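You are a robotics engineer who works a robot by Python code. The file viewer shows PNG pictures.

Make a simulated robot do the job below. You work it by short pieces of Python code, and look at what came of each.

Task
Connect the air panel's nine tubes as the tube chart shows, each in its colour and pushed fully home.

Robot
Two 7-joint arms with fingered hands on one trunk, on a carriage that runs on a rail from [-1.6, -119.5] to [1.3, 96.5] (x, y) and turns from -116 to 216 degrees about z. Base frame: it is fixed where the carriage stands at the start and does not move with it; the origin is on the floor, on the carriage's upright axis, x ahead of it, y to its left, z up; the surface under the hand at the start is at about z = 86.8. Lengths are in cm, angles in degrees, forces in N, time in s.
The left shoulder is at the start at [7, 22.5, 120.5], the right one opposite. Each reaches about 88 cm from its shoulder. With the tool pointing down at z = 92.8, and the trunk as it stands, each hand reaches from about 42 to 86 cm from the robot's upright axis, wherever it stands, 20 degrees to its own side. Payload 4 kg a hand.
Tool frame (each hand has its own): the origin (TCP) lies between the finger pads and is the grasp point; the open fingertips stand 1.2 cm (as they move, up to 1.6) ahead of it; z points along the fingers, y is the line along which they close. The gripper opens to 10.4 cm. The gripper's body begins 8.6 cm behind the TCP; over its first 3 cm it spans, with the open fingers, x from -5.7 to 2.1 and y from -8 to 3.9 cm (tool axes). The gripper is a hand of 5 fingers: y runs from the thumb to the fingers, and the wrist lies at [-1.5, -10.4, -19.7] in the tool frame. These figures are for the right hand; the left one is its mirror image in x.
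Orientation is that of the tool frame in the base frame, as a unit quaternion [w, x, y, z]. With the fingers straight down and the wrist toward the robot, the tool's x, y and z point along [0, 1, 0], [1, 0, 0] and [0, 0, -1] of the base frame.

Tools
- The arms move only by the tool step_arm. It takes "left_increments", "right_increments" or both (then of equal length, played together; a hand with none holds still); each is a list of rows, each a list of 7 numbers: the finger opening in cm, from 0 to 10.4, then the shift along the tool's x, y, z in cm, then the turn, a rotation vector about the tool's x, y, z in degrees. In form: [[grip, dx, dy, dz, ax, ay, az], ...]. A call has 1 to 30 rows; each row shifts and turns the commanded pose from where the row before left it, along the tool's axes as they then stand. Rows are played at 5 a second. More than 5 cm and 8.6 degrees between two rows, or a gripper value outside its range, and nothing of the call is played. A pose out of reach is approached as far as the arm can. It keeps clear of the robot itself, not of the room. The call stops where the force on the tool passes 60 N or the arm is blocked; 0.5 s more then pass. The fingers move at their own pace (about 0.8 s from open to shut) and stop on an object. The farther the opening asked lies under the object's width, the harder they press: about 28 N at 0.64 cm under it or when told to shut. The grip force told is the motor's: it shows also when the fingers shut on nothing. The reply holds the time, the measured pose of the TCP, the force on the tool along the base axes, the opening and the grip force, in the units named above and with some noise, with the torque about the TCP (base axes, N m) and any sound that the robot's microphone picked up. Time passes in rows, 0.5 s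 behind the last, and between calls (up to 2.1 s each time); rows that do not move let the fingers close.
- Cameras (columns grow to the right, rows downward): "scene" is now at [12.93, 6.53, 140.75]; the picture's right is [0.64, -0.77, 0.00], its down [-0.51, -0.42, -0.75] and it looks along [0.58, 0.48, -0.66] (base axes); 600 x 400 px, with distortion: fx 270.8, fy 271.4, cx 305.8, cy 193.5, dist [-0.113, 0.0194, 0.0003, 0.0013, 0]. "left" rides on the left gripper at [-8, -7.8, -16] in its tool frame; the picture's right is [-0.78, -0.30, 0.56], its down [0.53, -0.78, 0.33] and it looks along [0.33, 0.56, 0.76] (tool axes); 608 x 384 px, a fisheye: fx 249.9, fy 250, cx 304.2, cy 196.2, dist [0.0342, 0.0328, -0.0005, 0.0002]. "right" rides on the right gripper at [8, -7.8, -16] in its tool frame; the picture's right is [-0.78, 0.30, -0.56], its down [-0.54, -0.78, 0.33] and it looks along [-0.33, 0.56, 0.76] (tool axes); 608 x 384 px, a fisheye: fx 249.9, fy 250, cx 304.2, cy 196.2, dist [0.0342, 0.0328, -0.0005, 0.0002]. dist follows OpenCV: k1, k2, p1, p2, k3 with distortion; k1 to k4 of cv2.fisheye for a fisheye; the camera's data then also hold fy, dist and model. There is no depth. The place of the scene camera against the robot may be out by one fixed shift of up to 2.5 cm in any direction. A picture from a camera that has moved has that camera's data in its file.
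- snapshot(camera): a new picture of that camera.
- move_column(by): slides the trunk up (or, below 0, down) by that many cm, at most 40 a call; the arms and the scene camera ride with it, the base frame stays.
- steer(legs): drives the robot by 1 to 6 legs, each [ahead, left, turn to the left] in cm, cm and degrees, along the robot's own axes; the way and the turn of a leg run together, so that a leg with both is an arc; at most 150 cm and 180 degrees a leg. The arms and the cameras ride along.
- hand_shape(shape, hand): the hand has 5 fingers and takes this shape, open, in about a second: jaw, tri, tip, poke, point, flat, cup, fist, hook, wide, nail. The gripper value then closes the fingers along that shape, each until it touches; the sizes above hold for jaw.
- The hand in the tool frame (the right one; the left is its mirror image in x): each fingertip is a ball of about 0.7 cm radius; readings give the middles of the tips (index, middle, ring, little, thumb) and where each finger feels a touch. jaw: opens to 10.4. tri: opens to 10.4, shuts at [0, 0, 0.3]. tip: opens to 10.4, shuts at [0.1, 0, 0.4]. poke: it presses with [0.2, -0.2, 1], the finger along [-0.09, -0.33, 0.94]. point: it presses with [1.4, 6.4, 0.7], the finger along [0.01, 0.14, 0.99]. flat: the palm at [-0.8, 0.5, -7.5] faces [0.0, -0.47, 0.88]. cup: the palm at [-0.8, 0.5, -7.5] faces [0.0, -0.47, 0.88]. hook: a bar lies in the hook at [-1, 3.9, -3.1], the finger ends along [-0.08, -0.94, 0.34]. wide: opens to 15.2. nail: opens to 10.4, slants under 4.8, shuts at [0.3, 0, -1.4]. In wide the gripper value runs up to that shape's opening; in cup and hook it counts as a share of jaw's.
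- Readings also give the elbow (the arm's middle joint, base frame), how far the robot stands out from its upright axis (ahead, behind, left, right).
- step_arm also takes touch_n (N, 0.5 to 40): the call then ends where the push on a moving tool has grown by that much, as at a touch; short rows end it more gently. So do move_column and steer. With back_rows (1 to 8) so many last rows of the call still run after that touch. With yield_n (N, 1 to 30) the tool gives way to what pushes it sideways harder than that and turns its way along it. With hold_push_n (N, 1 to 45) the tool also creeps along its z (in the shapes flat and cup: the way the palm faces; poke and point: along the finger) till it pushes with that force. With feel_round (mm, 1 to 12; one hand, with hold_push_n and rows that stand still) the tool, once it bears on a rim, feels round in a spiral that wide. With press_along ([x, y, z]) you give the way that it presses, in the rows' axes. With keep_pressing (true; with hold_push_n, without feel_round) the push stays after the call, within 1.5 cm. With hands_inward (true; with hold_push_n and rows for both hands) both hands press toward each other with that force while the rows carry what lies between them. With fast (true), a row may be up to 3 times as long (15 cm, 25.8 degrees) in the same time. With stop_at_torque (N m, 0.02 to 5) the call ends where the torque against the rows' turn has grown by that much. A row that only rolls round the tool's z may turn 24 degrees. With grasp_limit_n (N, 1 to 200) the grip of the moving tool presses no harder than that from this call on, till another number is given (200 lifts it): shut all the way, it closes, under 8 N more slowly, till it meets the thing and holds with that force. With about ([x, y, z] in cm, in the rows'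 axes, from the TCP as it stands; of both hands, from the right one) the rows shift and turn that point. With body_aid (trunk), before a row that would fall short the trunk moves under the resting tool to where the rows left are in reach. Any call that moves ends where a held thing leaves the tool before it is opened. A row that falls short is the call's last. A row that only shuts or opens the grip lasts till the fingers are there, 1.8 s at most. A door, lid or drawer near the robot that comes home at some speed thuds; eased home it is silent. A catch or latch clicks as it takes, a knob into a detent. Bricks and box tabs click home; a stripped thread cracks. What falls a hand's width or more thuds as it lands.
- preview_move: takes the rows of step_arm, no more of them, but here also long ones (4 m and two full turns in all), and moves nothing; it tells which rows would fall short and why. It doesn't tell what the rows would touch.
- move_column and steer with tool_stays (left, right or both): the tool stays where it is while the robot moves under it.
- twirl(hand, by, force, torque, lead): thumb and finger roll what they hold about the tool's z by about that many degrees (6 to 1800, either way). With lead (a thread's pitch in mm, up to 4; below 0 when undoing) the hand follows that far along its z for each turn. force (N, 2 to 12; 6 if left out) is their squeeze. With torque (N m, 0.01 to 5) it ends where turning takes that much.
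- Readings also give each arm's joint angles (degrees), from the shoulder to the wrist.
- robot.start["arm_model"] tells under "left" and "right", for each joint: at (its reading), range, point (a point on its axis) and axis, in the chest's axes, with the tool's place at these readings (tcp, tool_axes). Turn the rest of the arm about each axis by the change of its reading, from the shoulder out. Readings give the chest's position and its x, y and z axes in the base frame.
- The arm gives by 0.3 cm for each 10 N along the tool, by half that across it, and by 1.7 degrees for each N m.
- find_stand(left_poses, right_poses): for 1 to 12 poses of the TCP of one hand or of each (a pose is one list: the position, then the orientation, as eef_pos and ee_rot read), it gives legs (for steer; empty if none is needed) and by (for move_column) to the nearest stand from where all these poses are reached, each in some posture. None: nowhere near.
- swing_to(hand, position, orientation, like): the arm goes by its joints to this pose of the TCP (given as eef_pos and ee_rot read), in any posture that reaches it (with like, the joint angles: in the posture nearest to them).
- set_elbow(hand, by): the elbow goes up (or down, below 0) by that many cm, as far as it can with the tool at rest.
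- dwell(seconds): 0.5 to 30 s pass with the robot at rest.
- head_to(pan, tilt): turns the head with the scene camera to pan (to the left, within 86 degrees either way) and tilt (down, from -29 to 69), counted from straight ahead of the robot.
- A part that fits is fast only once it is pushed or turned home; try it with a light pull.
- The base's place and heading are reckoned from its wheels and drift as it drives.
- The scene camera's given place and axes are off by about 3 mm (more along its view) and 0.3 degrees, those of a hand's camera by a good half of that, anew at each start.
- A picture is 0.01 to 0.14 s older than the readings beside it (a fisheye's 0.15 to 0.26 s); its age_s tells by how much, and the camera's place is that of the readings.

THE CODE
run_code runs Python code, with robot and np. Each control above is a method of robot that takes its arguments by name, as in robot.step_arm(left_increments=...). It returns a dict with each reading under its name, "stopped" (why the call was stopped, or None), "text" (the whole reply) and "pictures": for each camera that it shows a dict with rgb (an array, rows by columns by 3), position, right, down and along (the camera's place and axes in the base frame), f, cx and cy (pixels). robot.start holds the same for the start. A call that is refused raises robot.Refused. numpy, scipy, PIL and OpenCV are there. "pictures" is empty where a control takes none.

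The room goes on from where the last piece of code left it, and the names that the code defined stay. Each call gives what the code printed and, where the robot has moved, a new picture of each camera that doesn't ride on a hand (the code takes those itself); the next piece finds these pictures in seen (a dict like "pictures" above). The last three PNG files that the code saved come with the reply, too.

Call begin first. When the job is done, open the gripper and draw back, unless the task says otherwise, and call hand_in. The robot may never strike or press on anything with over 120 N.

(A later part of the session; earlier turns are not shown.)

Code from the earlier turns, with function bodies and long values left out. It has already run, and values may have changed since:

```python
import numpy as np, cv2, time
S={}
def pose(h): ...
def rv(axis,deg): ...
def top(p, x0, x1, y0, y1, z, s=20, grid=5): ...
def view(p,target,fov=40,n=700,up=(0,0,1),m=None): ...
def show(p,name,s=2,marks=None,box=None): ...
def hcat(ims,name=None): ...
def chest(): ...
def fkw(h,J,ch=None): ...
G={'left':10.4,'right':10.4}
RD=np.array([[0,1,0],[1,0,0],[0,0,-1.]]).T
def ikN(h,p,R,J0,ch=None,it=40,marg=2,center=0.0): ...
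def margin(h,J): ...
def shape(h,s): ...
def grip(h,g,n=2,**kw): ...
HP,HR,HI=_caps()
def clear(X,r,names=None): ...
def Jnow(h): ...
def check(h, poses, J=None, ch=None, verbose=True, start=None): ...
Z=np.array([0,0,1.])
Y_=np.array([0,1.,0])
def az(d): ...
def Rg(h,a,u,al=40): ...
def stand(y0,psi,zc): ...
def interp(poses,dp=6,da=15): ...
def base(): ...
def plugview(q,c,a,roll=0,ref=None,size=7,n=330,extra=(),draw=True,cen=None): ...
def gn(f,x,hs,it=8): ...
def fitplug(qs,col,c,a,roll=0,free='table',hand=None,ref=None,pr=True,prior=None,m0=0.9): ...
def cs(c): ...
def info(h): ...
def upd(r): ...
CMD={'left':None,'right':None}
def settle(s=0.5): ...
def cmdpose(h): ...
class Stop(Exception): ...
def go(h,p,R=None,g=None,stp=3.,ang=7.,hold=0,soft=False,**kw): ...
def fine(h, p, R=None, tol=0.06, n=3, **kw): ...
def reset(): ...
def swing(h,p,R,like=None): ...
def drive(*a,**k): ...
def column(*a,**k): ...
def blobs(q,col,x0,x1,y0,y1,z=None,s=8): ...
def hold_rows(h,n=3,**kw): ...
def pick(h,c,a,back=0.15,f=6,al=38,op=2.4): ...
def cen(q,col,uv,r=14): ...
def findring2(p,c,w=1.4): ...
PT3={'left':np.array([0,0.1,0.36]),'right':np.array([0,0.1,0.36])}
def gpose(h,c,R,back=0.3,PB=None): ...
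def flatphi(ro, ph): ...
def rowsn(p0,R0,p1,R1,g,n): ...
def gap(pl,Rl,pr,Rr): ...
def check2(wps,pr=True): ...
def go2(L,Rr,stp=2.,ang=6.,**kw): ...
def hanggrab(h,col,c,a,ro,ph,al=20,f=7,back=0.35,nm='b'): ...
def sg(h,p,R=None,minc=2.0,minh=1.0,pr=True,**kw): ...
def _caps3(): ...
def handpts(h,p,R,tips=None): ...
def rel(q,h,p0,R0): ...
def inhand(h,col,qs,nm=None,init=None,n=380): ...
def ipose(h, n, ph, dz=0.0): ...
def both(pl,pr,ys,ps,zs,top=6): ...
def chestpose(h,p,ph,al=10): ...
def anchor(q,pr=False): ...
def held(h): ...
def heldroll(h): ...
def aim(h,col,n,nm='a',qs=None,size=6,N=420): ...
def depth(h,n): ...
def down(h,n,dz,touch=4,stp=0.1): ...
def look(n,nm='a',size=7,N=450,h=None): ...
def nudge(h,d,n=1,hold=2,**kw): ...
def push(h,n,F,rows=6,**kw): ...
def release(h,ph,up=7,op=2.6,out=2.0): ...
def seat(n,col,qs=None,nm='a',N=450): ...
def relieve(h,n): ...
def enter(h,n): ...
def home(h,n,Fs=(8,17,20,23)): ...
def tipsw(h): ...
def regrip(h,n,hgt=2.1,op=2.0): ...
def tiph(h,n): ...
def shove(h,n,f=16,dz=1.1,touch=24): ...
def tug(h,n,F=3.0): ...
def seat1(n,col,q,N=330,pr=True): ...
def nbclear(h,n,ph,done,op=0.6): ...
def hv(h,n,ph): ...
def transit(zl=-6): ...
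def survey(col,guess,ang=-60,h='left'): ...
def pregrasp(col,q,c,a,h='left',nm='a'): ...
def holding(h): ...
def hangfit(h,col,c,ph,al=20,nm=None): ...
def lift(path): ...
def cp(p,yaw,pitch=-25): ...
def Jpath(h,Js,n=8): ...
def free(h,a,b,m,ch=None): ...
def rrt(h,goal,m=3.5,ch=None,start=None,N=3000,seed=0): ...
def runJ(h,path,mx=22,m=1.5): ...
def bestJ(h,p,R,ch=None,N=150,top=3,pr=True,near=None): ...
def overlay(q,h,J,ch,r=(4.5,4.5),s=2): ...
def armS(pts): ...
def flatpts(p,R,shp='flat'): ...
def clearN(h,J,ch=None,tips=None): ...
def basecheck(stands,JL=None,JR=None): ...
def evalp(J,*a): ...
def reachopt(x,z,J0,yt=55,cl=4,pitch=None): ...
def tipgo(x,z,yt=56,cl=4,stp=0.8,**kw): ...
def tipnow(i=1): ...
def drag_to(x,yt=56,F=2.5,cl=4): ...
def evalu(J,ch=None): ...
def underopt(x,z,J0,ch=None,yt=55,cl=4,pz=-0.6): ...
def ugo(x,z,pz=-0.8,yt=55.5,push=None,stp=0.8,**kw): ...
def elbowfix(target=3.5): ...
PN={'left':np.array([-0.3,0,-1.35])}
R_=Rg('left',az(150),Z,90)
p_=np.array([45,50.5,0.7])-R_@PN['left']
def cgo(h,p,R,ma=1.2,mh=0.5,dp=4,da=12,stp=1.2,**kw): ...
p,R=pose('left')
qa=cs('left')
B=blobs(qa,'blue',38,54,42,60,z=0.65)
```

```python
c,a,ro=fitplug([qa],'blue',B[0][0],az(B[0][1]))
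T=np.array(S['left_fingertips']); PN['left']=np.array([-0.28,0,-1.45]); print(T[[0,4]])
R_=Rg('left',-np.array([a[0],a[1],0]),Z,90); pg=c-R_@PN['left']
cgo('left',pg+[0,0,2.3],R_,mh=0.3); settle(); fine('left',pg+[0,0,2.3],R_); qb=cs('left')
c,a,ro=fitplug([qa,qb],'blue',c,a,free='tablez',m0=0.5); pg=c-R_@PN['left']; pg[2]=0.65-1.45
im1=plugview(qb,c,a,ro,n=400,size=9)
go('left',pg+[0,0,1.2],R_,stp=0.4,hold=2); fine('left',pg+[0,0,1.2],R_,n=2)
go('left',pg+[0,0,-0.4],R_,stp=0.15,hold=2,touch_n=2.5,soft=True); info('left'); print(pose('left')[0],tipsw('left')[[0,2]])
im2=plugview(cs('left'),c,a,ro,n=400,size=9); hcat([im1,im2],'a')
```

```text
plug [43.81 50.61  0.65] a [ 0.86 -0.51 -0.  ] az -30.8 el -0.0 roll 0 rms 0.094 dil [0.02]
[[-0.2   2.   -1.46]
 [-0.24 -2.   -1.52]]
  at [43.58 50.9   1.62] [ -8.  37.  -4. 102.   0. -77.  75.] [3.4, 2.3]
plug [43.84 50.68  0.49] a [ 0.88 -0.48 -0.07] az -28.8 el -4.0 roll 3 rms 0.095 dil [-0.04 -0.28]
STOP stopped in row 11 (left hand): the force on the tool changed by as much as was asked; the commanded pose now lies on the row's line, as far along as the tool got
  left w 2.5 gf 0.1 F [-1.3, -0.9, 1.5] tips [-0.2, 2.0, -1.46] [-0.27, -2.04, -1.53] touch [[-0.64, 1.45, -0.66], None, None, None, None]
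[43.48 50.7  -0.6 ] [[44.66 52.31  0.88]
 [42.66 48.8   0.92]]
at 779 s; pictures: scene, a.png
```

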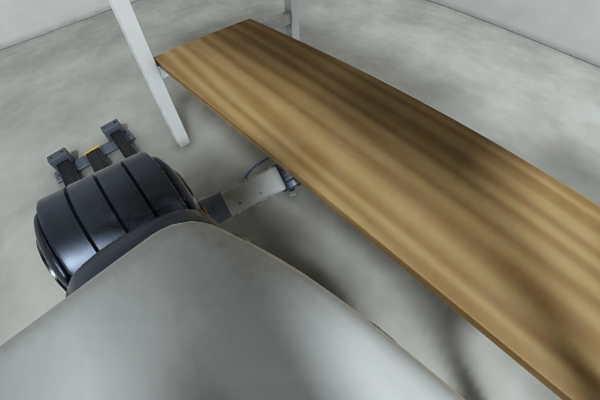

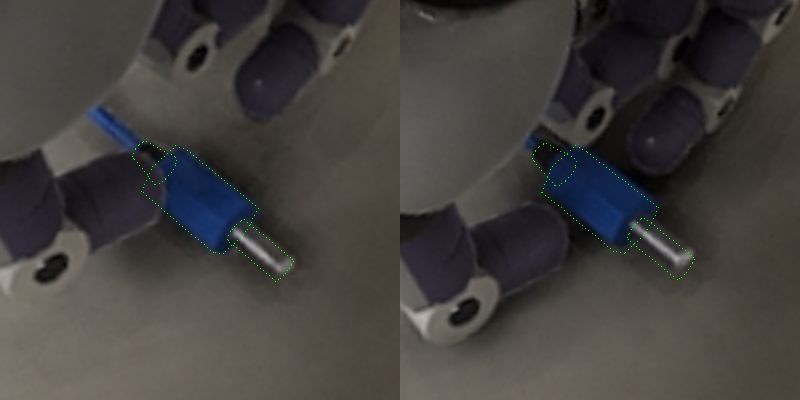

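```python
G['left']=0.0; hold_rows('left',5,grasp_limit_n=5,hold_push_n=3); CMD['left']=None; info('left'); im1=plugview(cs('left'),c,a,ro,n=450,size=8)
tp=pose('left')[0]; go('left',tp+[0,0,2.2],R_,stp=0.7,hold=3); info('left'); q=cs('left')
im2=plugview(q,c+pose('left')[0]-tp,a,ro,n=450,size=8); hcat([im1,im2],'a')
```

```text
left w 1.06 gf 5.2 F [-1.0, -0.7, 4.8] tips [-0.24, 1.14, -1.34] [-0.31, -1.41, -1.57] touch [[-0.38, 0.76, -1.32], None, None, None, [-0.23, -0.91, -1.24]]
  left w 1.03 gf 5.1 F [-0.6, -0.7, 0.8] tips [-0.24, 1.14, -1.34] [-0.31, -1.41, -1.57] touch [[-0.26, 0.6, -1.35], None, None, None, [-0.22, -0.92, -1.34]]
at 783 s; pictures: scene, a.png
```

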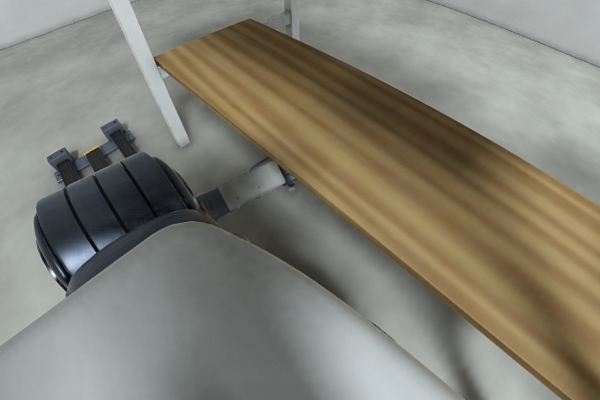

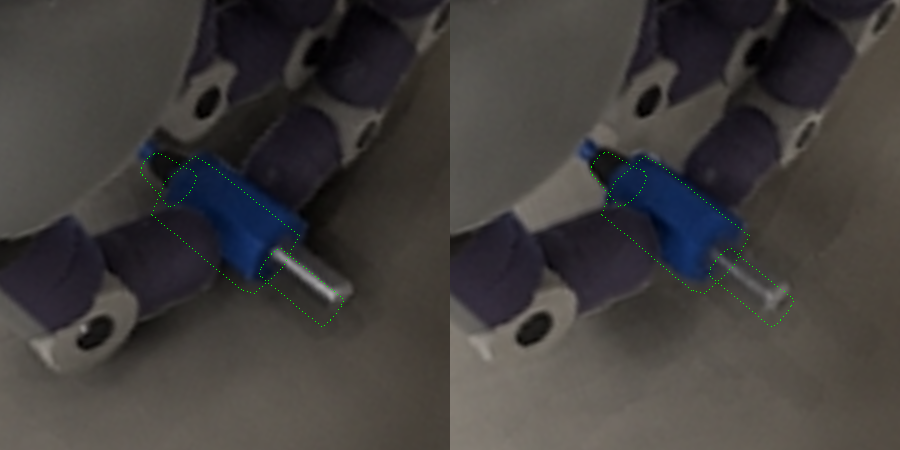

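```python
import inspect, types
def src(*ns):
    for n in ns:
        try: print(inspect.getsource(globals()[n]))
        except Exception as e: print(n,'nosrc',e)
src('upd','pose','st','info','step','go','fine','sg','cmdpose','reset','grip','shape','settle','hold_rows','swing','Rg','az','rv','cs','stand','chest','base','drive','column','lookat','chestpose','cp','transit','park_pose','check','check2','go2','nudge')
```

```text
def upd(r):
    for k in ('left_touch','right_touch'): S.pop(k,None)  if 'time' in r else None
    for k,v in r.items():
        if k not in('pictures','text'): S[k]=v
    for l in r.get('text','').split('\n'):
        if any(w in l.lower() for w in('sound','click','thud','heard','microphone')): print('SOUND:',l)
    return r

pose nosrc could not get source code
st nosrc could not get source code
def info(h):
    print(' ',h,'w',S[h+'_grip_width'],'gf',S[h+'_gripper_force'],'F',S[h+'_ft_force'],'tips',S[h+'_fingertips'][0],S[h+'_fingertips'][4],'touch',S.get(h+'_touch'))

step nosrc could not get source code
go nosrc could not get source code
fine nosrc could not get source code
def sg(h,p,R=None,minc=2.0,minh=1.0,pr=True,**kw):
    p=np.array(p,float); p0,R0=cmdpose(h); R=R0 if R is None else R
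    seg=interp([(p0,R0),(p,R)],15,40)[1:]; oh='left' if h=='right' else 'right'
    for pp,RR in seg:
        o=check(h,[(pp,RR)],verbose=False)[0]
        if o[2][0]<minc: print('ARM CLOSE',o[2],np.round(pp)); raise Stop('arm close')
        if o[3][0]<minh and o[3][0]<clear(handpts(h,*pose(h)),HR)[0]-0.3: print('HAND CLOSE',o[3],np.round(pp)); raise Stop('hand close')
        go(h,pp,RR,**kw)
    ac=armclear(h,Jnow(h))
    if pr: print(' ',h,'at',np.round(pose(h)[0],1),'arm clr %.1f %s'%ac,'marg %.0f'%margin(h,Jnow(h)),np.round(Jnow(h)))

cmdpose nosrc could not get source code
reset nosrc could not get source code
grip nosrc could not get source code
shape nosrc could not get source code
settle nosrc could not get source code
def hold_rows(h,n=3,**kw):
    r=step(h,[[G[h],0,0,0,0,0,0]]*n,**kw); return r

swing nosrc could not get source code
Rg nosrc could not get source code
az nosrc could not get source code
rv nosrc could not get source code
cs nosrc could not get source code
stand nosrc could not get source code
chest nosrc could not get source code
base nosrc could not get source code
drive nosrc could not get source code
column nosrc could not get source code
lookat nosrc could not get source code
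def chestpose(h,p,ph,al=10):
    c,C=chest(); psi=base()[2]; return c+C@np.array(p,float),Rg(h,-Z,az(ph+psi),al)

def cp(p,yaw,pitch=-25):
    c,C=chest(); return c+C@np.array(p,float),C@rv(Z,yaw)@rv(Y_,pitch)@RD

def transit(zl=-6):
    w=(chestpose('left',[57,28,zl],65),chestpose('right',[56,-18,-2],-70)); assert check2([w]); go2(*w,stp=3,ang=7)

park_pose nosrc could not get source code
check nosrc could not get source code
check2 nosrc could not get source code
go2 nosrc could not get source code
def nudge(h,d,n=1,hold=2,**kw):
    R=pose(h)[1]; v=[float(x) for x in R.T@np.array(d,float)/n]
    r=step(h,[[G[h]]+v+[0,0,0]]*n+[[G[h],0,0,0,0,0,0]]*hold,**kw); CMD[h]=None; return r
at 783 s; pictures: none, as the robot has not moved
```

```python
h='left'; info(h); print(pose(h)); print(Jnow(h), base(), chest()[0], S.get('left_elbow'))
q=cs('left'); qs_=cs('scene')
hcat([show(q,None,1.5),show(qs_,None,1.5)],'a')
print(list(S.keys()))
```

```text
left w 1.03 gf 5.1 F [-0.6, -0.7, 0.8] tips [-0.24, 1.14, -1.34] [-0.31, -1.41, -1.57] touch [[-0.26, 0.6, -1.35], None, None, None, [-0.22, -0.92, -1.34]]
(array([43.63, 50.94,  1.38]), array([[-0.86,  0.51, -0.01],
       [ 0.51,  0.86,  0.  ],
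       [ 0.01, -0.  , -1.  ]]))
[ -8.1  36.1  -4.1 101.4  -0.6 -77.4  74. ] [ 0.24  5.03 -0.3 ] [ 0.12  4.88 51.04] [5.32, 47.17, 23.26]
['stopped', 'time', 'left_eef_pos', 'left_ee_rot', 'left_ft_force', 'left_wrist_torque', 'left_grip_width', 'left_gripper_force', 'left_shape', 'left_fingertips', 'left_joint angles', 'left_elbow', 'right_eef_pos', 'right_ee_rot', 'right_ft_force', 'right_wrist_torque', 'right_grip_width', 'right_gripper_force', 'right_shape', 'right_fingertips', 'right_joint angles', 'right_elbow', 'trunk travel left (down, up)', 'robot x, y, heading', 'stands out', 'chest position', 'chest axes', 'head pan, tilt', 'arm_model', 'taken', "right joints allow a turn about the tool's z of", "left joints allow a turn about the tool's z of", 'left hand out of reach, approached as far as the arm can', 'left_mean force', 'right_mean force', 'stopped in row 15 (left hand)', 'stopped in row 5 (left hand)', 'heard', 'stopped in row 1 (left hand)', 'stopped in row 3 (right hand)', 'stopped in row 10 (left hand)', 'stopped in row 11 (left hand)', 'left_touch']
at 783 s; pictures: a.png
```

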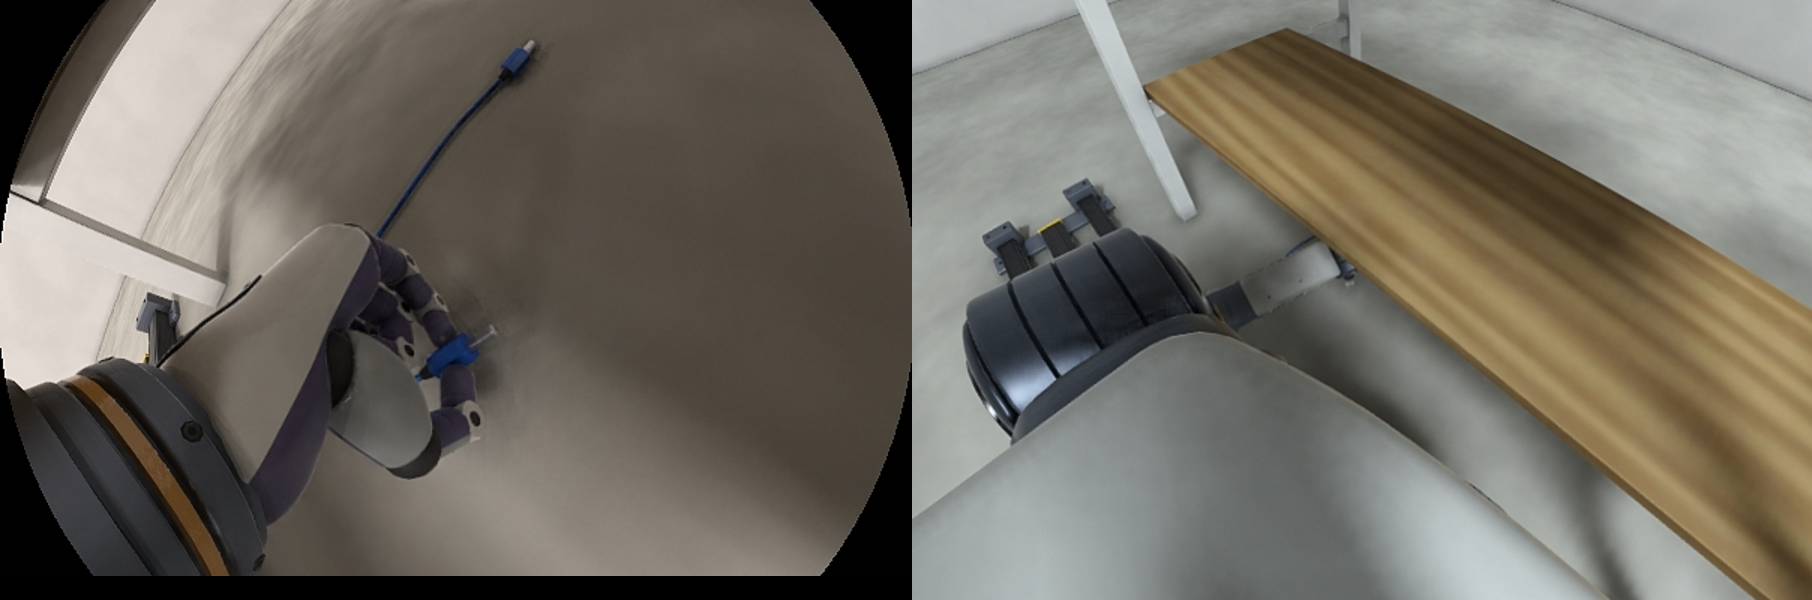

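```python
def sim(h,wps,J=None,ch=None,dp=4,da=12,start=None,every=False):
    J=Jnow(h) if J is None else np.array(J,float); last=cmdpose(h) if start is None else start
    for w in wps:
        mn=[99,99,99,0]
        for pp,RR in interp([last,(np.array(w[0],float),w[1])],dp,da)[1:]:
            Jn,e,P=ikN(h,pp,RR,J,ch=ch,it=15,marg=1); J=Jn[0]; ca,chh=[v[0] for v in clearN(h,J,ch)]
            mn=[min(mn[0],ca),min(mn[1],chh),min(mn[2],margin(h,J)),max(mn[3],e[0])]
        print(np.round(w[0],1),'arm %.1f hand %.1f marg %.0f err %.2f'%tuple(mn),np.round(J),'elbow',np.round(P[0,3]),'wrist',np.round(P[0,5])); last=(np.array(w[0],float),w[1])
    return J
def Rn(tipaz,pitch):  # left hand, nail pinch; plug tip toward azimuth tipaz, pitched up by pitch
    a=np.cos(np.radians(pitch))*az(tipaz)+np.sin(np.radians(pitch))*Z
    z=np.sin(np.radians(pitch))*az(tipaz)-np.cos(np.radians(pitch))*Z
    x=-a; return np.stack([x,np.cross(z,x),z],1)
print(Rn(-30,0))
W=[([36,58,1.6],Rn(-18,0)),([28,65,1.8],Rn(-5,0)),([24,70,3],Rn(5,10)),([22,74,8],Rn(15,30)),([20,77,18],Rn(30,55)),([18,80,30],Rn(45,80)),([16,82,45],Rn(55,90))]
sim('left',W)
```

```text
[[-0.87  0.5   0.  ]
 [ 0.5   0.87 -0.  ]
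 [-0.    0.   -1.  ]]
[36.  58.   1.6] arm 3.4 hand 2.1 marg 38 err 0.00 [-21.  38.   9. 104.   2. -77.  81.] elbow [-0. 49. 26.] wrist [31. 49. 21.]
[28.  65.   1.8] arm 3.5 hand 2.3 marg 33 err 0.00 [-33.  38.  22. 103.   6. -75.  85.] elbow [-5. 49. 28.] wrist [26. 55. 22.]
[24 70  3] arm 6.6 hand -0.5 marg 27 err 0.00 [-39.  33.  34. 102.   9. -66.  89.] elbow [-9. 47. 28.] wrist [20. 59. 22.]
[22 74  8] arm 6.7 hand -0.5 marg 23 err 0.00 [-43.  25.  47. 105.  10. -53.  96.] elbow [-12.  43.  28.] wrist [14. 61. 24.]
[20 77 18] arm 1.9 hand 3.5 marg 24 err 0.00 [-37.  13.  60. 113.   2. -46. 108.] elbow [-12.  37.  24.] wrist [10. 59. 28.]
[18 80 30] arm -2.1 hand 10.6 marg 25 err 0.00 [-21.   7.  70. 119. -15. -42. 119.] elbow [-4. 33. 19.] wrist [11. 59. 32.]
[16 82 45] arm -1.2 hand 13.2 marg 19 err 0.00 [-13.  21.  75. 125. -19. -59. 119.] elbow [ 1. 41. 21.] wrist [13. 60. 44.]
at 783 s; pictures: none, as the robot has not moved
```

```python
h='left'; ims=[]
cgo(h,[36,58,1.8],Rn(-18,0),stp=1.0); info(h); ims.append(show(cs(h),None,1.2))
cgo(h,[27.5,66,2.0],Rn(-5,0),stp=1.0); info(h); ims.append(show(cs(h),None,1.2))
hcat(ims,'a')
print(clear(handpts(h,np.array([24,70,3.]),Rn(5,10)),HR))
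```

```text
at [36.05 57.85  1.65] [-21.  38.   9. 104.   2. -77.  80.] [3.3, 2.4]
  left w 1.04 gf 5.1 F [-0.6, 0.1, -0.1] tips [-0.32, 1.1, -1.38] [-0.31, -1.41, -1.57] touch [[-0.37, 0.56, -1.43], None, None, None, [-0.3, -0.83, -1.24]]
  at [27.47 65.93  1.96] [-33.  38.  24. 102.   7. -75.  83.] [5.0, 2.8]
  left w 1.04 gf 4.9 F [0.7, -0.1, 0.9] tips [-0.32, 1.1, -1.38] [-0.31, -1.41, -1.57] touch [[-0.36, 0.63, -1.44], None, None, None, [-0.28, -0.83, -1.3]]
(-0.462095932559021, 'rail')
at 791 s; pictures: scene, a.png
```

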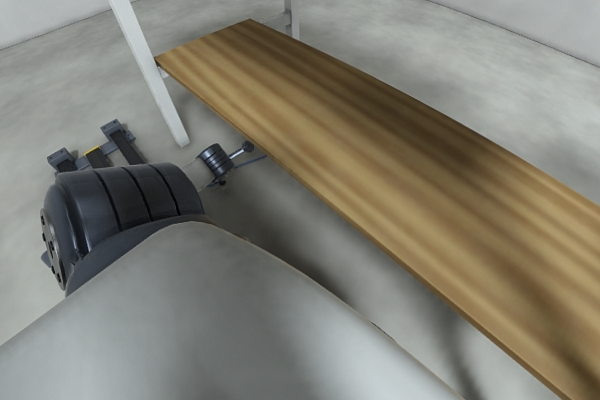

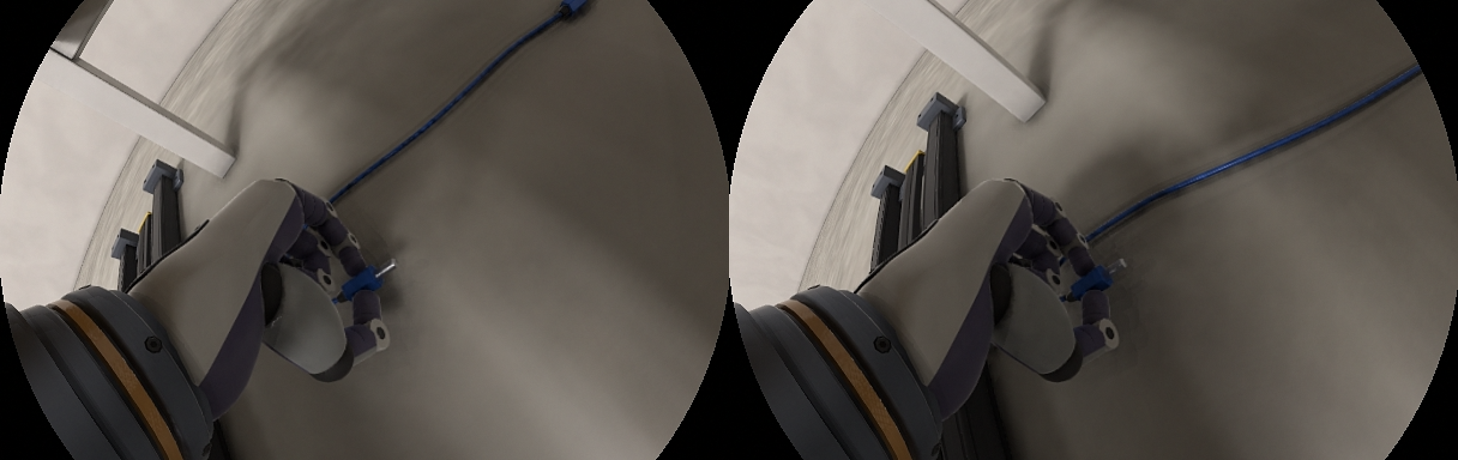

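```python
h='left'; ims=[]
W=[([26,68,5],Rn(2,12)),([25,71,9],Rn(10,30)),([24,73,13],Rn(20,45))]
sim(h,W)
for w in W:
    cgo(h,*w,stp=1.0); info(h); ims.append(show(cs(h),None,1.0))
hcat(ims,'a')
```

```text
[26 68  5] arm 5.8 hand 2.1 marg 27 err 0.00 [-39.  32.  34. 107.   9. -67.  88.] elbow [-9. 47. 28.] wrist [21. 57. 24.]
[25 71  9] arm 6.3 hand 1.7 marg 24 err 0.00 [-42.  24.  45. 109.  10. -55.  94.] elbow [-12.  43.  27.] wrist [16. 59. 25.]
[24 73 13] arm 2.9 hand 3.2 marg 26 err 0.00 [-38.  16.  51. 112.   4. -49. 102.] elbow [-12.  38.  25.] wrist [13. 58. 26.]
  at [26.14 67.91  5.05] [-39.  33.  34. 107.   9. -68.  88.] [6.7, 2.3]
  left w 1.04 gf 5.1 F [0.0, -0.4, 0.0] tips [-0.32, 1.1, -1.38] [-0.31, -1.41, -1.57] touch [[-0.32, 0.58, -1.43], None, None, None, [-0.38, -0.79, -1.3]]
  at [25.09 70.96  9.1 ] [-42.  24.  45. 110.  10. -56.  94.] [6.2, 2.3]
  left w 1.04 gf 4.6 F [0.0, -0.9, -0.5] tips [-0.32, 1.1, -1.38] [-0.31, -1.41, -1.57] touch [[-0.45, 0.56, -1.39], None, None, None, [-0.37, -0.79, -1.37]]
  at [24.2  73.   13.04] [-37.  16.  51. 112.   4. -50. 101.] [2.7, 4.4]
  left w 1.04 gf 5.3 F [0.2, -1.0, -0.4] tips [-0.32, 1.1, -1.38] [-0.31, -1.41, -1.57] touch [[-0.4, 0.57, -1.36], None, None, None, [-0.44, -0.78, -1.29]]
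at 797 s; pictures: scene, a.png
```

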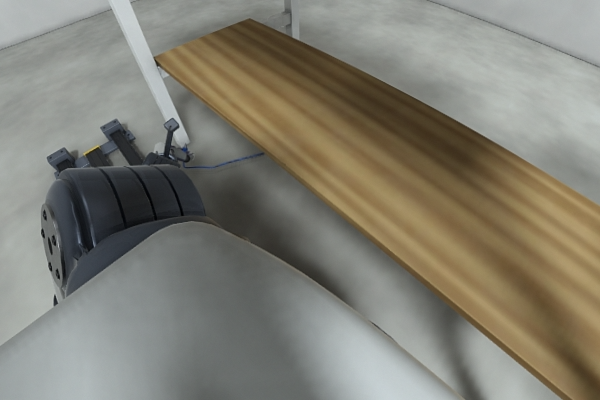

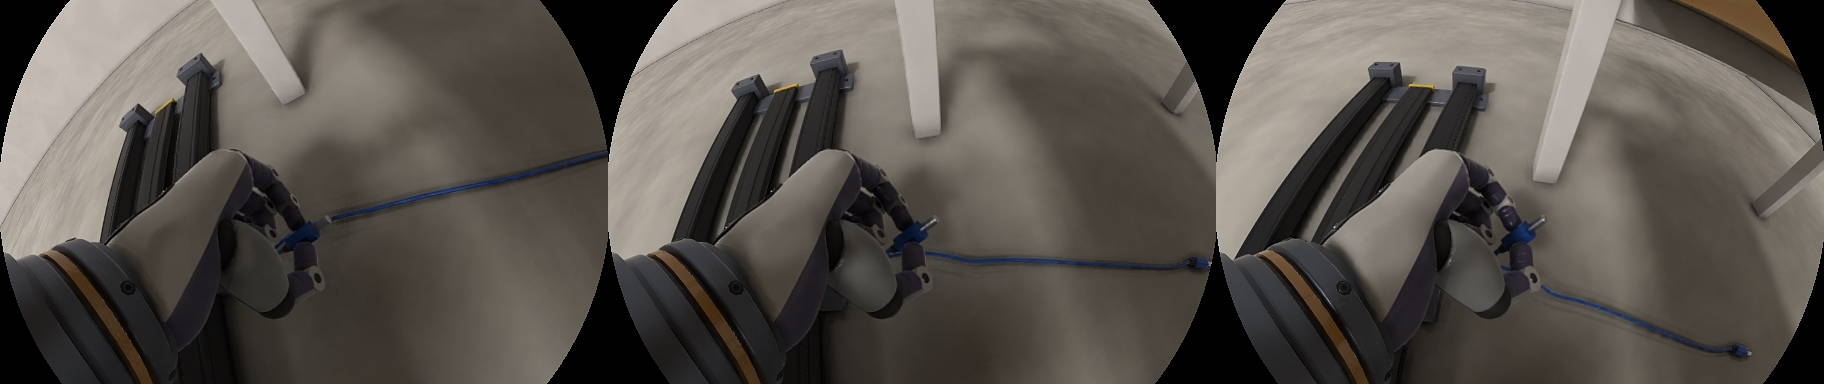

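```python
h='left'; ims=[]
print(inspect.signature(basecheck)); 
try: print(basecheck([(5,0,z) for z in (51,60,70,80)]))
except Exception as e: print('err',e)
column(61); reset(); info(h); print(pose(h)[0],chest()[0])
W=[([22,76,25],Rn(30,65))]; sim(h,W)
```

```text
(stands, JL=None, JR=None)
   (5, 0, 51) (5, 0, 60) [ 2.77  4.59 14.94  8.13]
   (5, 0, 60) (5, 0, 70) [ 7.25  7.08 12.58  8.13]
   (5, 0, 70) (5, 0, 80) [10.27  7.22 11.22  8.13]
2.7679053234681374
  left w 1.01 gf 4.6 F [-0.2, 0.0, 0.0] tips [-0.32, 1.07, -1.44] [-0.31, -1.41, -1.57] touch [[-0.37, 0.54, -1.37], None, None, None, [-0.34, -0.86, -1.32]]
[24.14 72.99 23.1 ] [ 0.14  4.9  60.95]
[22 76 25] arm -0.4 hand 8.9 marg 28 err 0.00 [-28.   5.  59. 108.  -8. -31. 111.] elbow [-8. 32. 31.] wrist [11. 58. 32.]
at 800 s; pictures: scene
```

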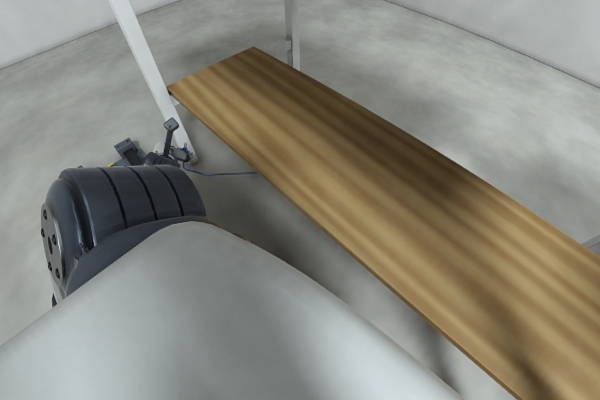

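```python
h='left'
sim(h,[([21,80,29],Rn(30,62)),([17,85,38],Rn(42,80)),([13,88,48],Rn(50,90))])
sim(h,[([21,78,32],Rn(35,62)),([16,84,42],Rn(55,80)),([12,90,52],Rn(65,90))])
```

```text
[21 80 29] arm 5.6 hand 8.4 marg 29 err 0.00 [-33.  14.  62. 108.   2. -38. 108.] elbow [-10.  37.  33.] wrist [11. 62. 37.]
[17 85 38] arm 3.2 hand 11.3 marg 35 err 0.00 [-22.  13.  73. 107.  -7. -33. 115.] elbow [-4. 37. 30.] wrist [ 9. 64. 40.]
[13 88 48] arm 3.9 hand 12.8 marg 35 err 0.00 [-17.  19.  81. 109.  -9. -38. 117.] elbow [-2. 40. 31.] wrist [ 8. 66. 47.]
[21 78 32] arm 3.7 hand 8.1 marg 28 err 0.00 [-30.  11.  62. 116.  -4. -49. 111.] elbow [-8. 36. 32.] wrist [12. 59. 40.]
[16 84 42] arm 2.2 hand 11.4 marg 27 err 0.00 [-14.  13.  72. 115. -23. -49. 120.] elbow [-0. 37. 29.] wrist [13. 62. 44.]
[12 90 52] arm 4.4 hand 13.2 marg 30 err 0.00 [ -8.  25.  78. 108. -30. -51. 124.] elbow [ 4. 44. 31.] wrist [13. 68. 51.]
at 800 s; pictures: none, as the robot has not moved
```

```python
h='left'; ims=[]
for w in [([21,80,29],Rn(30,62)),([17,85,38],Rn(42,80)),([13,88,48],Rn(50,90))]:
    cgo(h,*w,stp=1.2); info(h); ims.append(show(cs(h),None,1.0))
hcat(ims,'a')
```

```text
at [21.06 79.85 29.22] [-32.  13.  62. 108.   2. -38. 108.] [5.4, 9.9]
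  left w 0.96 gf 4.5 F [-0.8, 1.1, -0.8] tips [-0.32, 1.07, -1.44] [-0.31, -1.41, -1.57] touch [[-0.4, 0.51, -1.44], None, None, None, [-0.29, -0.81, -1.31]]
  at [16.97 84.96 38.18] [-21.  12.  74. 107.  -7. -34. 114.] [3.0, 12.2]
  left w 0.94 gf 4.2 F [0.3, 0.5, -0.4] tips [-0.45, 0.97, -1.36] [-0.46, -1.36, -1.44] touch [[-0.46, 0.64, -1.41], None, None, None, [-0.29, -0.73, -1.31]]
  at [12.98 87.94 48.01] [-16.  18.  81. 110. -10. -38. 117.] [6.2, 14.6]
  left w 0.91 gf 4.9 F [0.5, 0.0, -1.0] tips [-0.33, 1.05, -1.36] [-0.26, -1.32, -1.66] touch [[-0.33, 0.58, -1.29], None, None, None, [-0.26, -0.79, -1.29]]
at 812 s; pictures: scene, a.png
```

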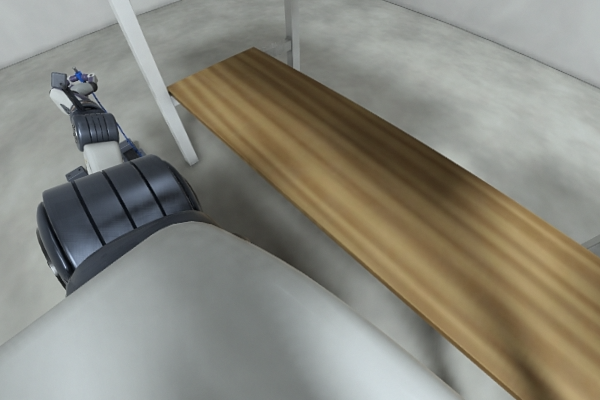

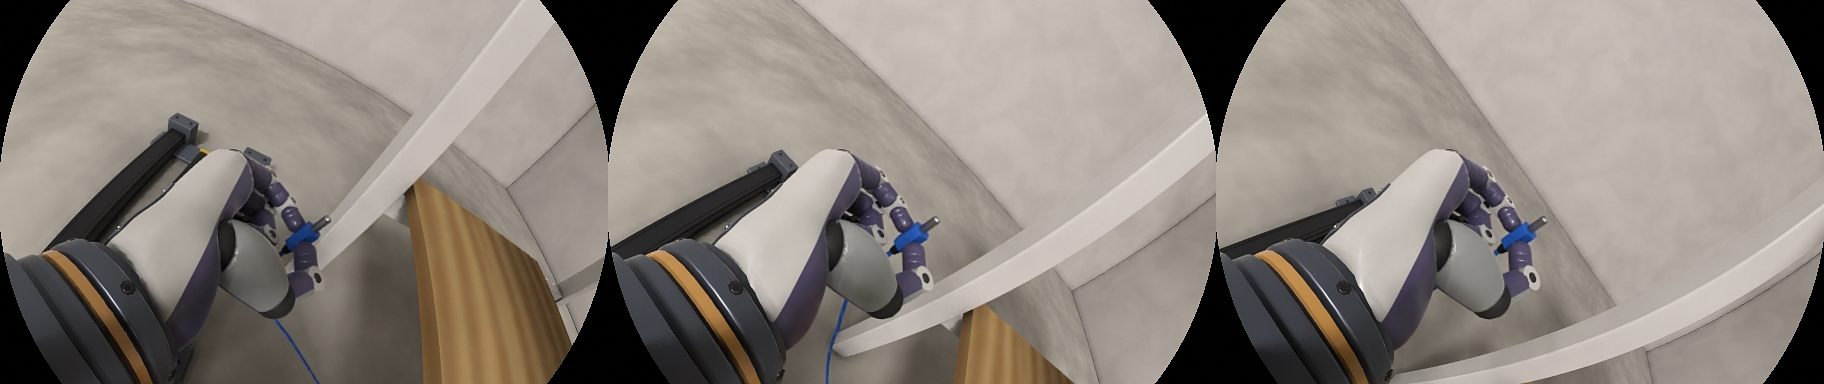

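```python
h='left'; q=cs(h); p,R=pose(h); c=p+R@PN[h]
qs_=cs('scene')
hcat([view(q,c,18,450),view(qs_,c,10,450),view(qs_,[15,86,8],30,450)],'a')
```

```text
Traceback (most recent call last):
  File "code134", line 4, in <module>
    hcat([view(q,c,18,450),view(qs_,c,10,450),view(qs_,[15,86,8],30,450)],'a')
    ~~~~^^^^^^^^^^^^^^^^^^^^^^^^^^^^^^^^^^^^^^^^^^^^^^^^^^^^^^^^^^^^^^^^^^^^^^
AttributeError: 'dict' object has no attribute 'width'
at 813 s; pictures: none, as the robot has not moved
```

```python
def zoom(q,c,fov,n=450): return show(view(q,np.array(c,float),fov,n),None,1)
hcat([zoom(q,c,18),zoom(qs_,c,10),zoom(qs_,[15,86,8],30)],'a')
```

```text
at 813 s; pictures: a.png
```

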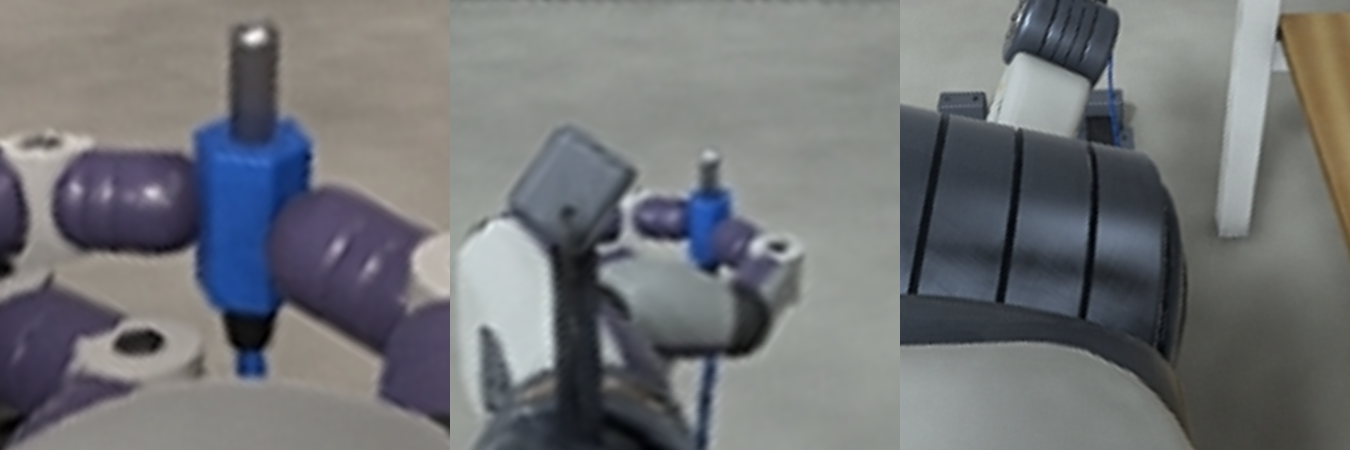

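```python
h='left'
print(basecheck([(5,0,z) for z in (61,75,90,105,120,134)]))
column(72); reset(); info(h)
q=cs(h); qs_=cs('scene'); p,R=pose(h); print(p)
hcat([zoom(q,p+R@PN[h],18),zoom(qs_,[13,87,25],50)],'a')
```

```text
(5, 0, 61) (5, 0, 75) [ 6.2  14.98 11.34  8.19]
   (5, 0, 75) (5, 0, 90) [11.22 11.35 11.22  8.19]
   (5, 0, 90) (5, 0, 105) [11.68 11.35 11.68  8.19]
   (5, 0, 105) (5, 0, 120) [11.81 12.12 14.11 11.71]
   (5, 0, 120) (5, 0, 134) [11.81 20.56 20.21 22.17]
6.1965650430453865
  left w 0.92 gf 5.3 F [-0.5, 0.0, -0.9] tips [-0.37, 1.1, -1.38] [-0.36, -1.39, -1.48] touch [[-0.39, 0.62, -1.35], None, None, None, [-0.31, -0.81, -1.2]]
[13.03 87.85 58.88]
at 817 s; pictures: scene, a.png
```

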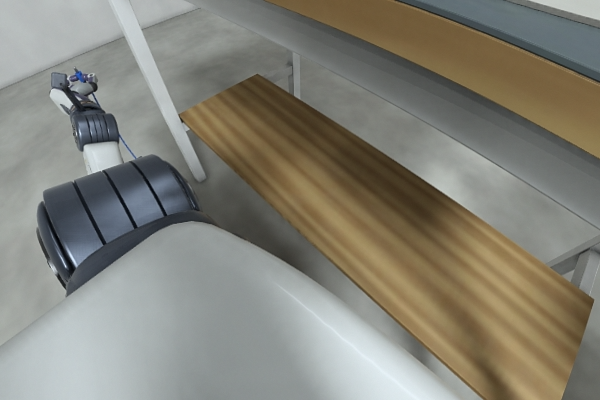

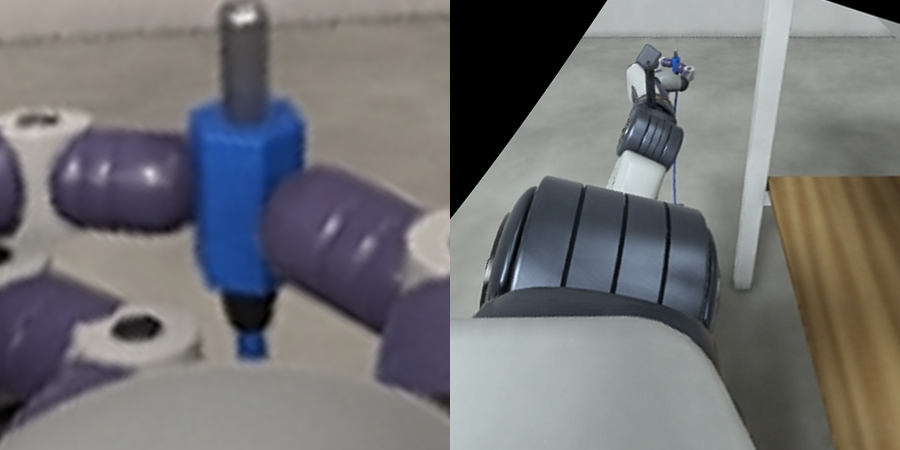

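```python
h='left'
column(100); reset(); info(h)
column(134); reset(); info(h)
print(pose('left')[0],pose('right')[0],Jnow('right'),chest()[0],base())
q=cs(h); p,R=pose(h)
hcat([zoom(q,p+R@PN[h],18)],'a')
```

```text
left w 0.91 gf 4.9 F [-0.4, -0.5, -0.2] tips [-0.29, 0.98, -1.49] [-0.46, -1.41, -1.43] touch [[-0.46, 0.51, -1.47], None, None, None, [-0.37, -0.81, -1.37]]
  left w 0.88 gf 5.0 F [0.3, -0.4, -0.7] tips [-0.3, 1.11, -1.38] [-0.16, -1.47, -1.43] touch [[-0.31, 0.57, -1.25], None, None, None, [-0.26, -0.83, -1.32]]
[ 13.03  88.   121.27] [  3.77 -92.3  121.86] [ 109.4  126.1  -86.    68.4 -144.3   51.6 -139.9] [  0.16   4.85 134.4 ] [ 0.24  5.03 -0.3 ]
at 829 s; pictures: scene, a.png
```

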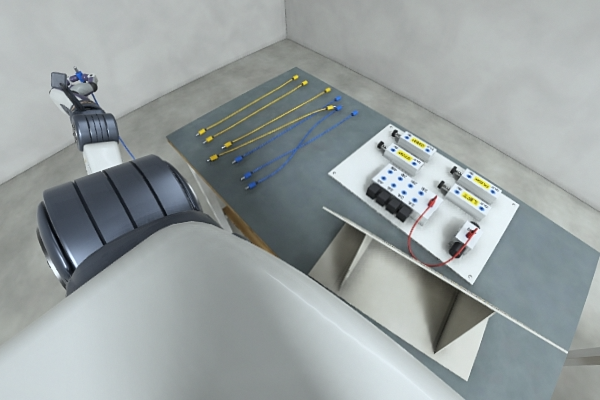

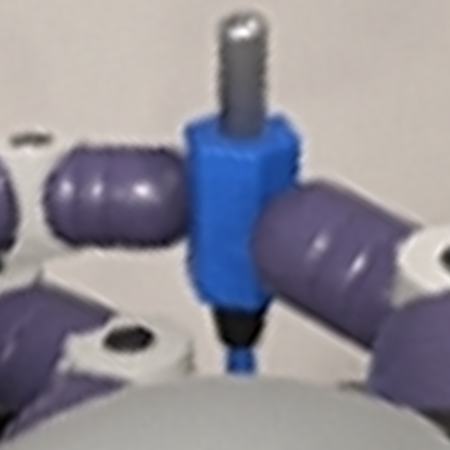

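```python
import time
W=[([17,84,142],Rn(42,90)),([40,72,146],Rn(20,90)),([55,52,150],Rn(-5,90))]
JL=sim('left',W,dp=6)
pr_,Rr_=pose('right'); print(Rr_)
for w in (cp([25,-85,-8],-75),cp([50,-60,-8],-40),chestpose('right',[52,-25,-8],-70,20)):
    print(np.round(w[0]),np.round(w[1],2).tolist())
JR=sim('right',[cp([25,-85,-8],-75),cp([50,-60,-8],-40),chestpose('right',[52,-25,-8],-70,20)],dp=6)
```

```text
[ 17  84 142] arm 13.9 hand 37.1 marg 24 err 0.00 [-28.  42.  92. 120.  12. -69. 112.] elbow [ -4.  52. 113.] wrist [  9.  63. 141.]
[ 40  72 146] arm 22.6 hand 32.6 marg 19 err 0.00 [-23.  63.  66. 124.  13. -76. 132.] elbow [  3.  59. 122.] wrist [ 25.  55. 145.]
[ 55  52 150] arm 26.1 hand 26.7 marg 12 err 0.00 [-22.  94.  48. 124.  24. -73. 160.] elbow [ 10.  61. 137.] wrist [ 34.  43. 149.]
[[ 1.   -0.03 -0.02]
 [-0.03 -0.91 -0.42]
 [-0.    0.42 -0.91]]
[ 25. -80. 126.] [[0.97, 0.23, 0.11], [0.25, -0.88, -0.41], [0.0, 0.42, -0.91]]
[ 50. -55. 126.] [[0.65, 0.69, 0.32], [0.76, -0.59, -0.27], [0.0, 0.42, -0.91]]
[ 52. -20. 126.] [[-0.32, 0.94, -0.12], [0.88, 0.34, 0.32], [0.34, 0.0, -0.94]]
[ 24.6 -80.3 126.4] arm 25.0 hand 31.8 marg 19 err 0.00 [ 110.  120.  -88.   95. -144.   67. -130.] elbow [ -7. -48. 129.] wrist [ 19. -63. 140.]
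[ 49.8 -55.5 126.4] arm 27.0 hand 33.2 marg 20 err 0.00 [ 109.   98.  -97.  113. -140.   67. -118.] elbow [  5. -52. 133.] wrist [ 35. -45. 140.]
[ 52.  -20.5 126.4] arm 27.9 hand 22.1 marg 16 err 0.00 [ 109.   71.  -94.  109.  -75.   59. -156.] elbow [ 19. -49. 138.] wrist [ 45. -32. 144.]
at 829 s; pictures: none, as the robot has not moved
```

```python
h='left'
for w in [([17,84,142],Rn(42,90)),([40,72,146],Rn(20,90)),([52,56,147],Rn(12,90))]:
    cgo(h,*w,dp=8,stp=1.6)
info(h)
for w in (cp([25,-85,-8],-75),cp([50,-60,-8],-40),chestpose('right',[52,-25,-6],-70,20)):
    cgo('right',*w,dp=12,da=25,stp=3)
shape('right','tri'); G['right']=10.4; grip('right',3.6,1)
q=cs(h); p,R=pose(h); info(h)
hcat([zoom(q,p+R@PN[h],18)],'a')
```

```text
at [ 16.99  83.81 142.01] [-26.  42.  92. 121.  12. -69. 111.] [21.6, 38.0]
  at [ 40.02  71.82 145.89] [-21.  63.  64. 124.  13. -76. 131.] [26.1, 32.4]
  at [ 52.04  55.67 146.99] [-22.  96.  42. 127.  16. -91. 168.] [25.8, 25.6]
  left w 0.87 gf 5.3 F [-0.3, -0.8, -1.1] tips [-0.37, 1.12, -1.44] [-0.45, -1.18, -1.52] touch [[-0.38, 0.57, -1.28], None, None, None, [-0.33, -0.81, -1.29]]
  at [ 24.5  -80.18 126.39] [ 108.  120.  -87.   95. -144.   67. -129.] [26.7, 33.2]
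  at [ 49.57 -55.53 126.46] [ 105.   98.  -93.  114. -141.   67. -117.] [29.6, 33.2]
  at [ 51.86 -20.63 128.37] [ 100.   71.  -81.  108.  -77.   65. -155.] [27.9, 23.5]
  left w 0.75 gf 5.0 F [-0.2, 0.0, -0.7] tips [-0.32, 1.02, -1.38] [-0.2, -1.41, -1.48] touch [[-0.24, 0.45, -1.27], None, None, None, [-0.26, -0.81, -1.28]]
at 862 s; pictures: scene, a.png
```

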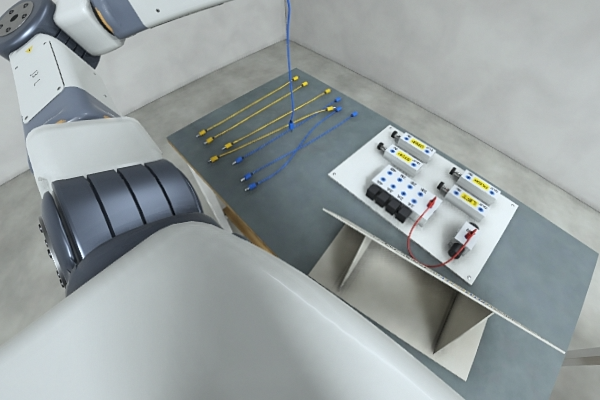

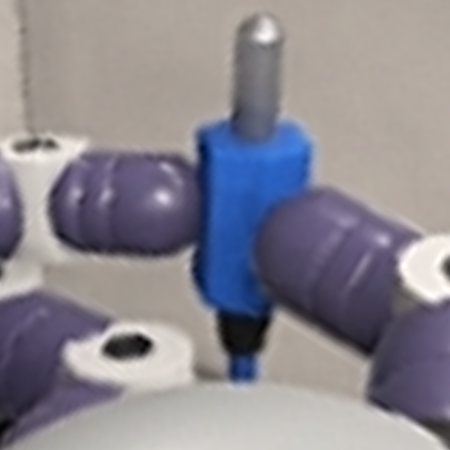

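```python
print(basecheck([(5,0,134.4),(35,-20,134.4)]))
ch=stand(35,-20,134.4); print(ch[0])
pL,RL,_=fkw('left',Jnow('left'),ch); print(pL,RL)
print(S["left joints allow a turn about the tool's z of"], [j['range'] for j in robot.start['arm_model']['left']['joints']] if 'joints' in robot.start['arm_model']['left'] else robot.start['arm_model']['left'].keys())
for y0,ps in ((35,-20),(50,-29),(40,-10)):
    ch=stand(y0,ps,134.4); pL,RL,_=fkw('left',Jnow('left'),ch); print(y0,ps,pL)
    for yaw in (0,-20,-40):
        sim('left',[([58,56,152],Rn(yaw,90))],ch=ch,start=(pL,RL),dp=6)
```

```text
(5, 0, 134.4) (35, -20, 134.4) [25.89 25.66 27.87 14.79]
14.786877875767138
[  0.47  35.   134.4 ]
[ 66.5   65.49 146.54] [[ 0.    0.14  0.99]
 [ 0.    0.99 -0.14]
 [-1.    0.   -0.  ]]
[360.0, -10.0] dict_keys(['at', 'range', 'point', 'axis', 'slides', 'tcp', 'tool_axes'])
35 -20 [ 66.5   65.49 146.54]
[ 58  56 152] arm 15.7 hand 15.5 marg 1 err 2.64 [ -28.  112.   60.  135.   32. -114.  171.] elbow [ 33.  80. 147.] wrist [ 38.  49. 151.]
[ 58  56 152] arm 15.1 hand 14.9 marg 4 err 0.00 [-18. 102.  54. 140.  34. -98. 167.] elbow [ 30.  83. 142.] wrist [ 36.  53. 151.]
[ 58  56 152] arm 19.6 hand 19.4 marg 6 err 0.00 [-13.  84.  57. 138.  42. -74. 146.] elbow [ 27.  85. 132.] wrist [ 36.  61. 151.]
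50 -29 [ 70.66  69.78 146.54]
[ 58  56 152] arm 14.5 hand 14.3 marg 1 err 7.73 [ -23.  124.   57.  131.   44. -114.  171.] elbow [ 39.  86. 153.] wrist [ 38.  54. 154.]
[ 58  56 152] arm 12.4 hand 12.2 marg 1 err 2.36 [ -41.  115.   77.  139.   34. -114.  171.] elbow [ 42.  87. 146.] wrist [ 37.  56. 151.]
[ 58  56 152] arm 12.5 hand 12.3 marg 1 err 0.00 [-21. 106.  59. 142.  39. -92. 171.] elbow [ 38.  92. 144.] wrist [ 36.  61. 151.]
40 -10 [ 60.27  81.49 146.54]
[ 58  56 152] arm 17.6 hand 17.3 marg 1 err 4.10 [ -54.  130.   85.  126.   29. -114.  171.] elbow [ 34.  82. 148.] wrist [ 38.  50. 151.]
[ 58  56 152] arm 15.1 hand 14.9 marg 1 err 0.00 [ -61.  124.   94.  132.   28. -106.  171.] elbow [ 34.  84. 145.] wrist [ 36.  53. 151.]
[ 58  56 152] arm 17.0 hand 16.8 marg 1 err 0.00 [-37. 110.  68. 134.  35. -70. 171.] elbow [ 25.  90. 145.] wrist [ 36.  61. 151.]
at 862 s; pictures: none, as the robot has not moved
```

```python
h='left'
upd(robot.set_elbow(hand='left',by=-16)); reset(); print(Jnow(h),S['left_elbow']); info(h)
drive(50,-29); reset(); info(h); print(pose(h)[0],pose('right')[0],base())
for yaw in (-20,-35):
    sim('left',[([61,57,152],Rn(yaw,90))],dp=6)
```

```text
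[-49.6  93.9  70.5 127.4  14.3 -91.8 165. ] [11.02, 60.8, 136.7]
  left w 0.75 gf 4.8 F [-0.6, 0.8, -0.5] tips [-0.32, 1.02, -1.38] [-0.2, -1.41, -1.48] touch [[-0.26, 0.47, -1.21], None, None, None, [-0.37, -0.81, -1.28]]
base [  0.67  50.09 -29.  ] chest [0.62, 50.06, 134.58]
  left w 0.73 gf 5.2 F [-0.5, -0.5, -1.3] tips [-0.32, 1.02, -1.38] [-0.3, -1.42, -1.49] touch [[-0.25, 0.46, -1.0], None, None, None, [-0.22, -0.79, -0.94]]
[ 70.66  69.8  147.05] [ 33.8    2.93 128.4 ] [  0.67  50.08 -29.  ]
[ 61  57 152] arm 15.2 hand 14.9 marg 1 err 1.07 [ -47.  116.   79.  135.   30. -114.  171.] elbow [ 43.  87. 146.] wrist [ 39.  55. 151.]
[ 61  57 152] arm 15.0 hand 14.7 marg 5 err 0.00 [-43. 106.  78. 138.  32. -97. 167.] elbow [ 40.  91. 142.] wrist [ 39.  60. 150.]
at 869 s; pictures: scene
```

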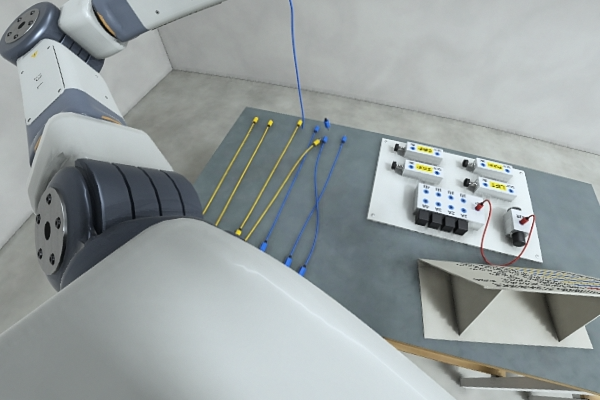

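```python
h='left'
sim('left',[([60,56,148],Rn(-45,90))],dp=6)
cgo(h,[60,56,148],Rn(-45,90),dp=8,stp=1.6); info(h)
p,R=pose(h); c=p+R@PN[h]-47.3*Z; print(c)
R2=Rg('right',-Z,az(-90),20); pg=gpose('right',c,R2,0.35,PT3['right'])
print(check('right',[(np.array([48,25,124.]),R2),(pg+9*az(-90)+6*Z,R2),(pg+9*az(-90),R2)]))
```

```text
[ 60  56 148] arm 15.6 hand 15.4 marg 1 err 0.30 [-45.  97.  76. 143.  29. -84. 167.] elbow [ 38.  94. 139.] wrist [ 39.  63. 147.]
  at [ 60.04  56.09 147.98] [-42.  97.  72. 144.  28. -84. 167.] [15.4, 15.2]
  left w 0.74 gf 5.3 F [-1.1, -0.7, -0.6] tips [-0.36, 0.91, -1.37] [-0.42, -1.46, -1.54] touch [[-0.23, 0.45, -0.86], None, None, None, [-0.37, -0.91, -1.01]]
[ 59.01  57.11 100.96]
   [ 48.  25. 124.] err 0.0 marg 22 arm 23.8 chart hand 13.8 chart [  98.   35.  -87.  104.  -95.   56. -129.]
   [ 58.9  48.  107.6] err 0.0 marg 17 arm 11.3 chart hand 17.3 chart [  83.   -6.  -98.   75. -120.   47. -109.]
   [ 58.9  48.  101.6] err 0.0 marg 16 arm 7.1 chart hand 14.1 plate [  78.   -7. -101.   71. -125.   42. -108.]
[(np.float64(3.727009570311325e-14), np.float64(22.327741589434083), (23.81007189571486, 'chart'), (13.76188522002575, 'chart'), array([  97.79,   35.16,  -86.98,  104.4 ,  -94.88,   56.14, -129.12])), (np.float64(1.0207554003428372e-12), np.float64(16.857790178622686), (11.266756527064093, 'chart'), (17.25650466980771, 'chart'), array([  83.44,   -6.14,  -97.6 ,   74.79, -119.96,   46.78, -108.86])), (np.float64(3.3609096819545992e-12), np.float64(15.646876876811316), (7.133474671857066, 'chart'), (14.0877127793537, 'plate'), array([  77.8 ,   -7.35, -101.2 ,   70.68, -124.87,   42.01, -107.9 ]))]
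at 876 s; pictures: scene
```

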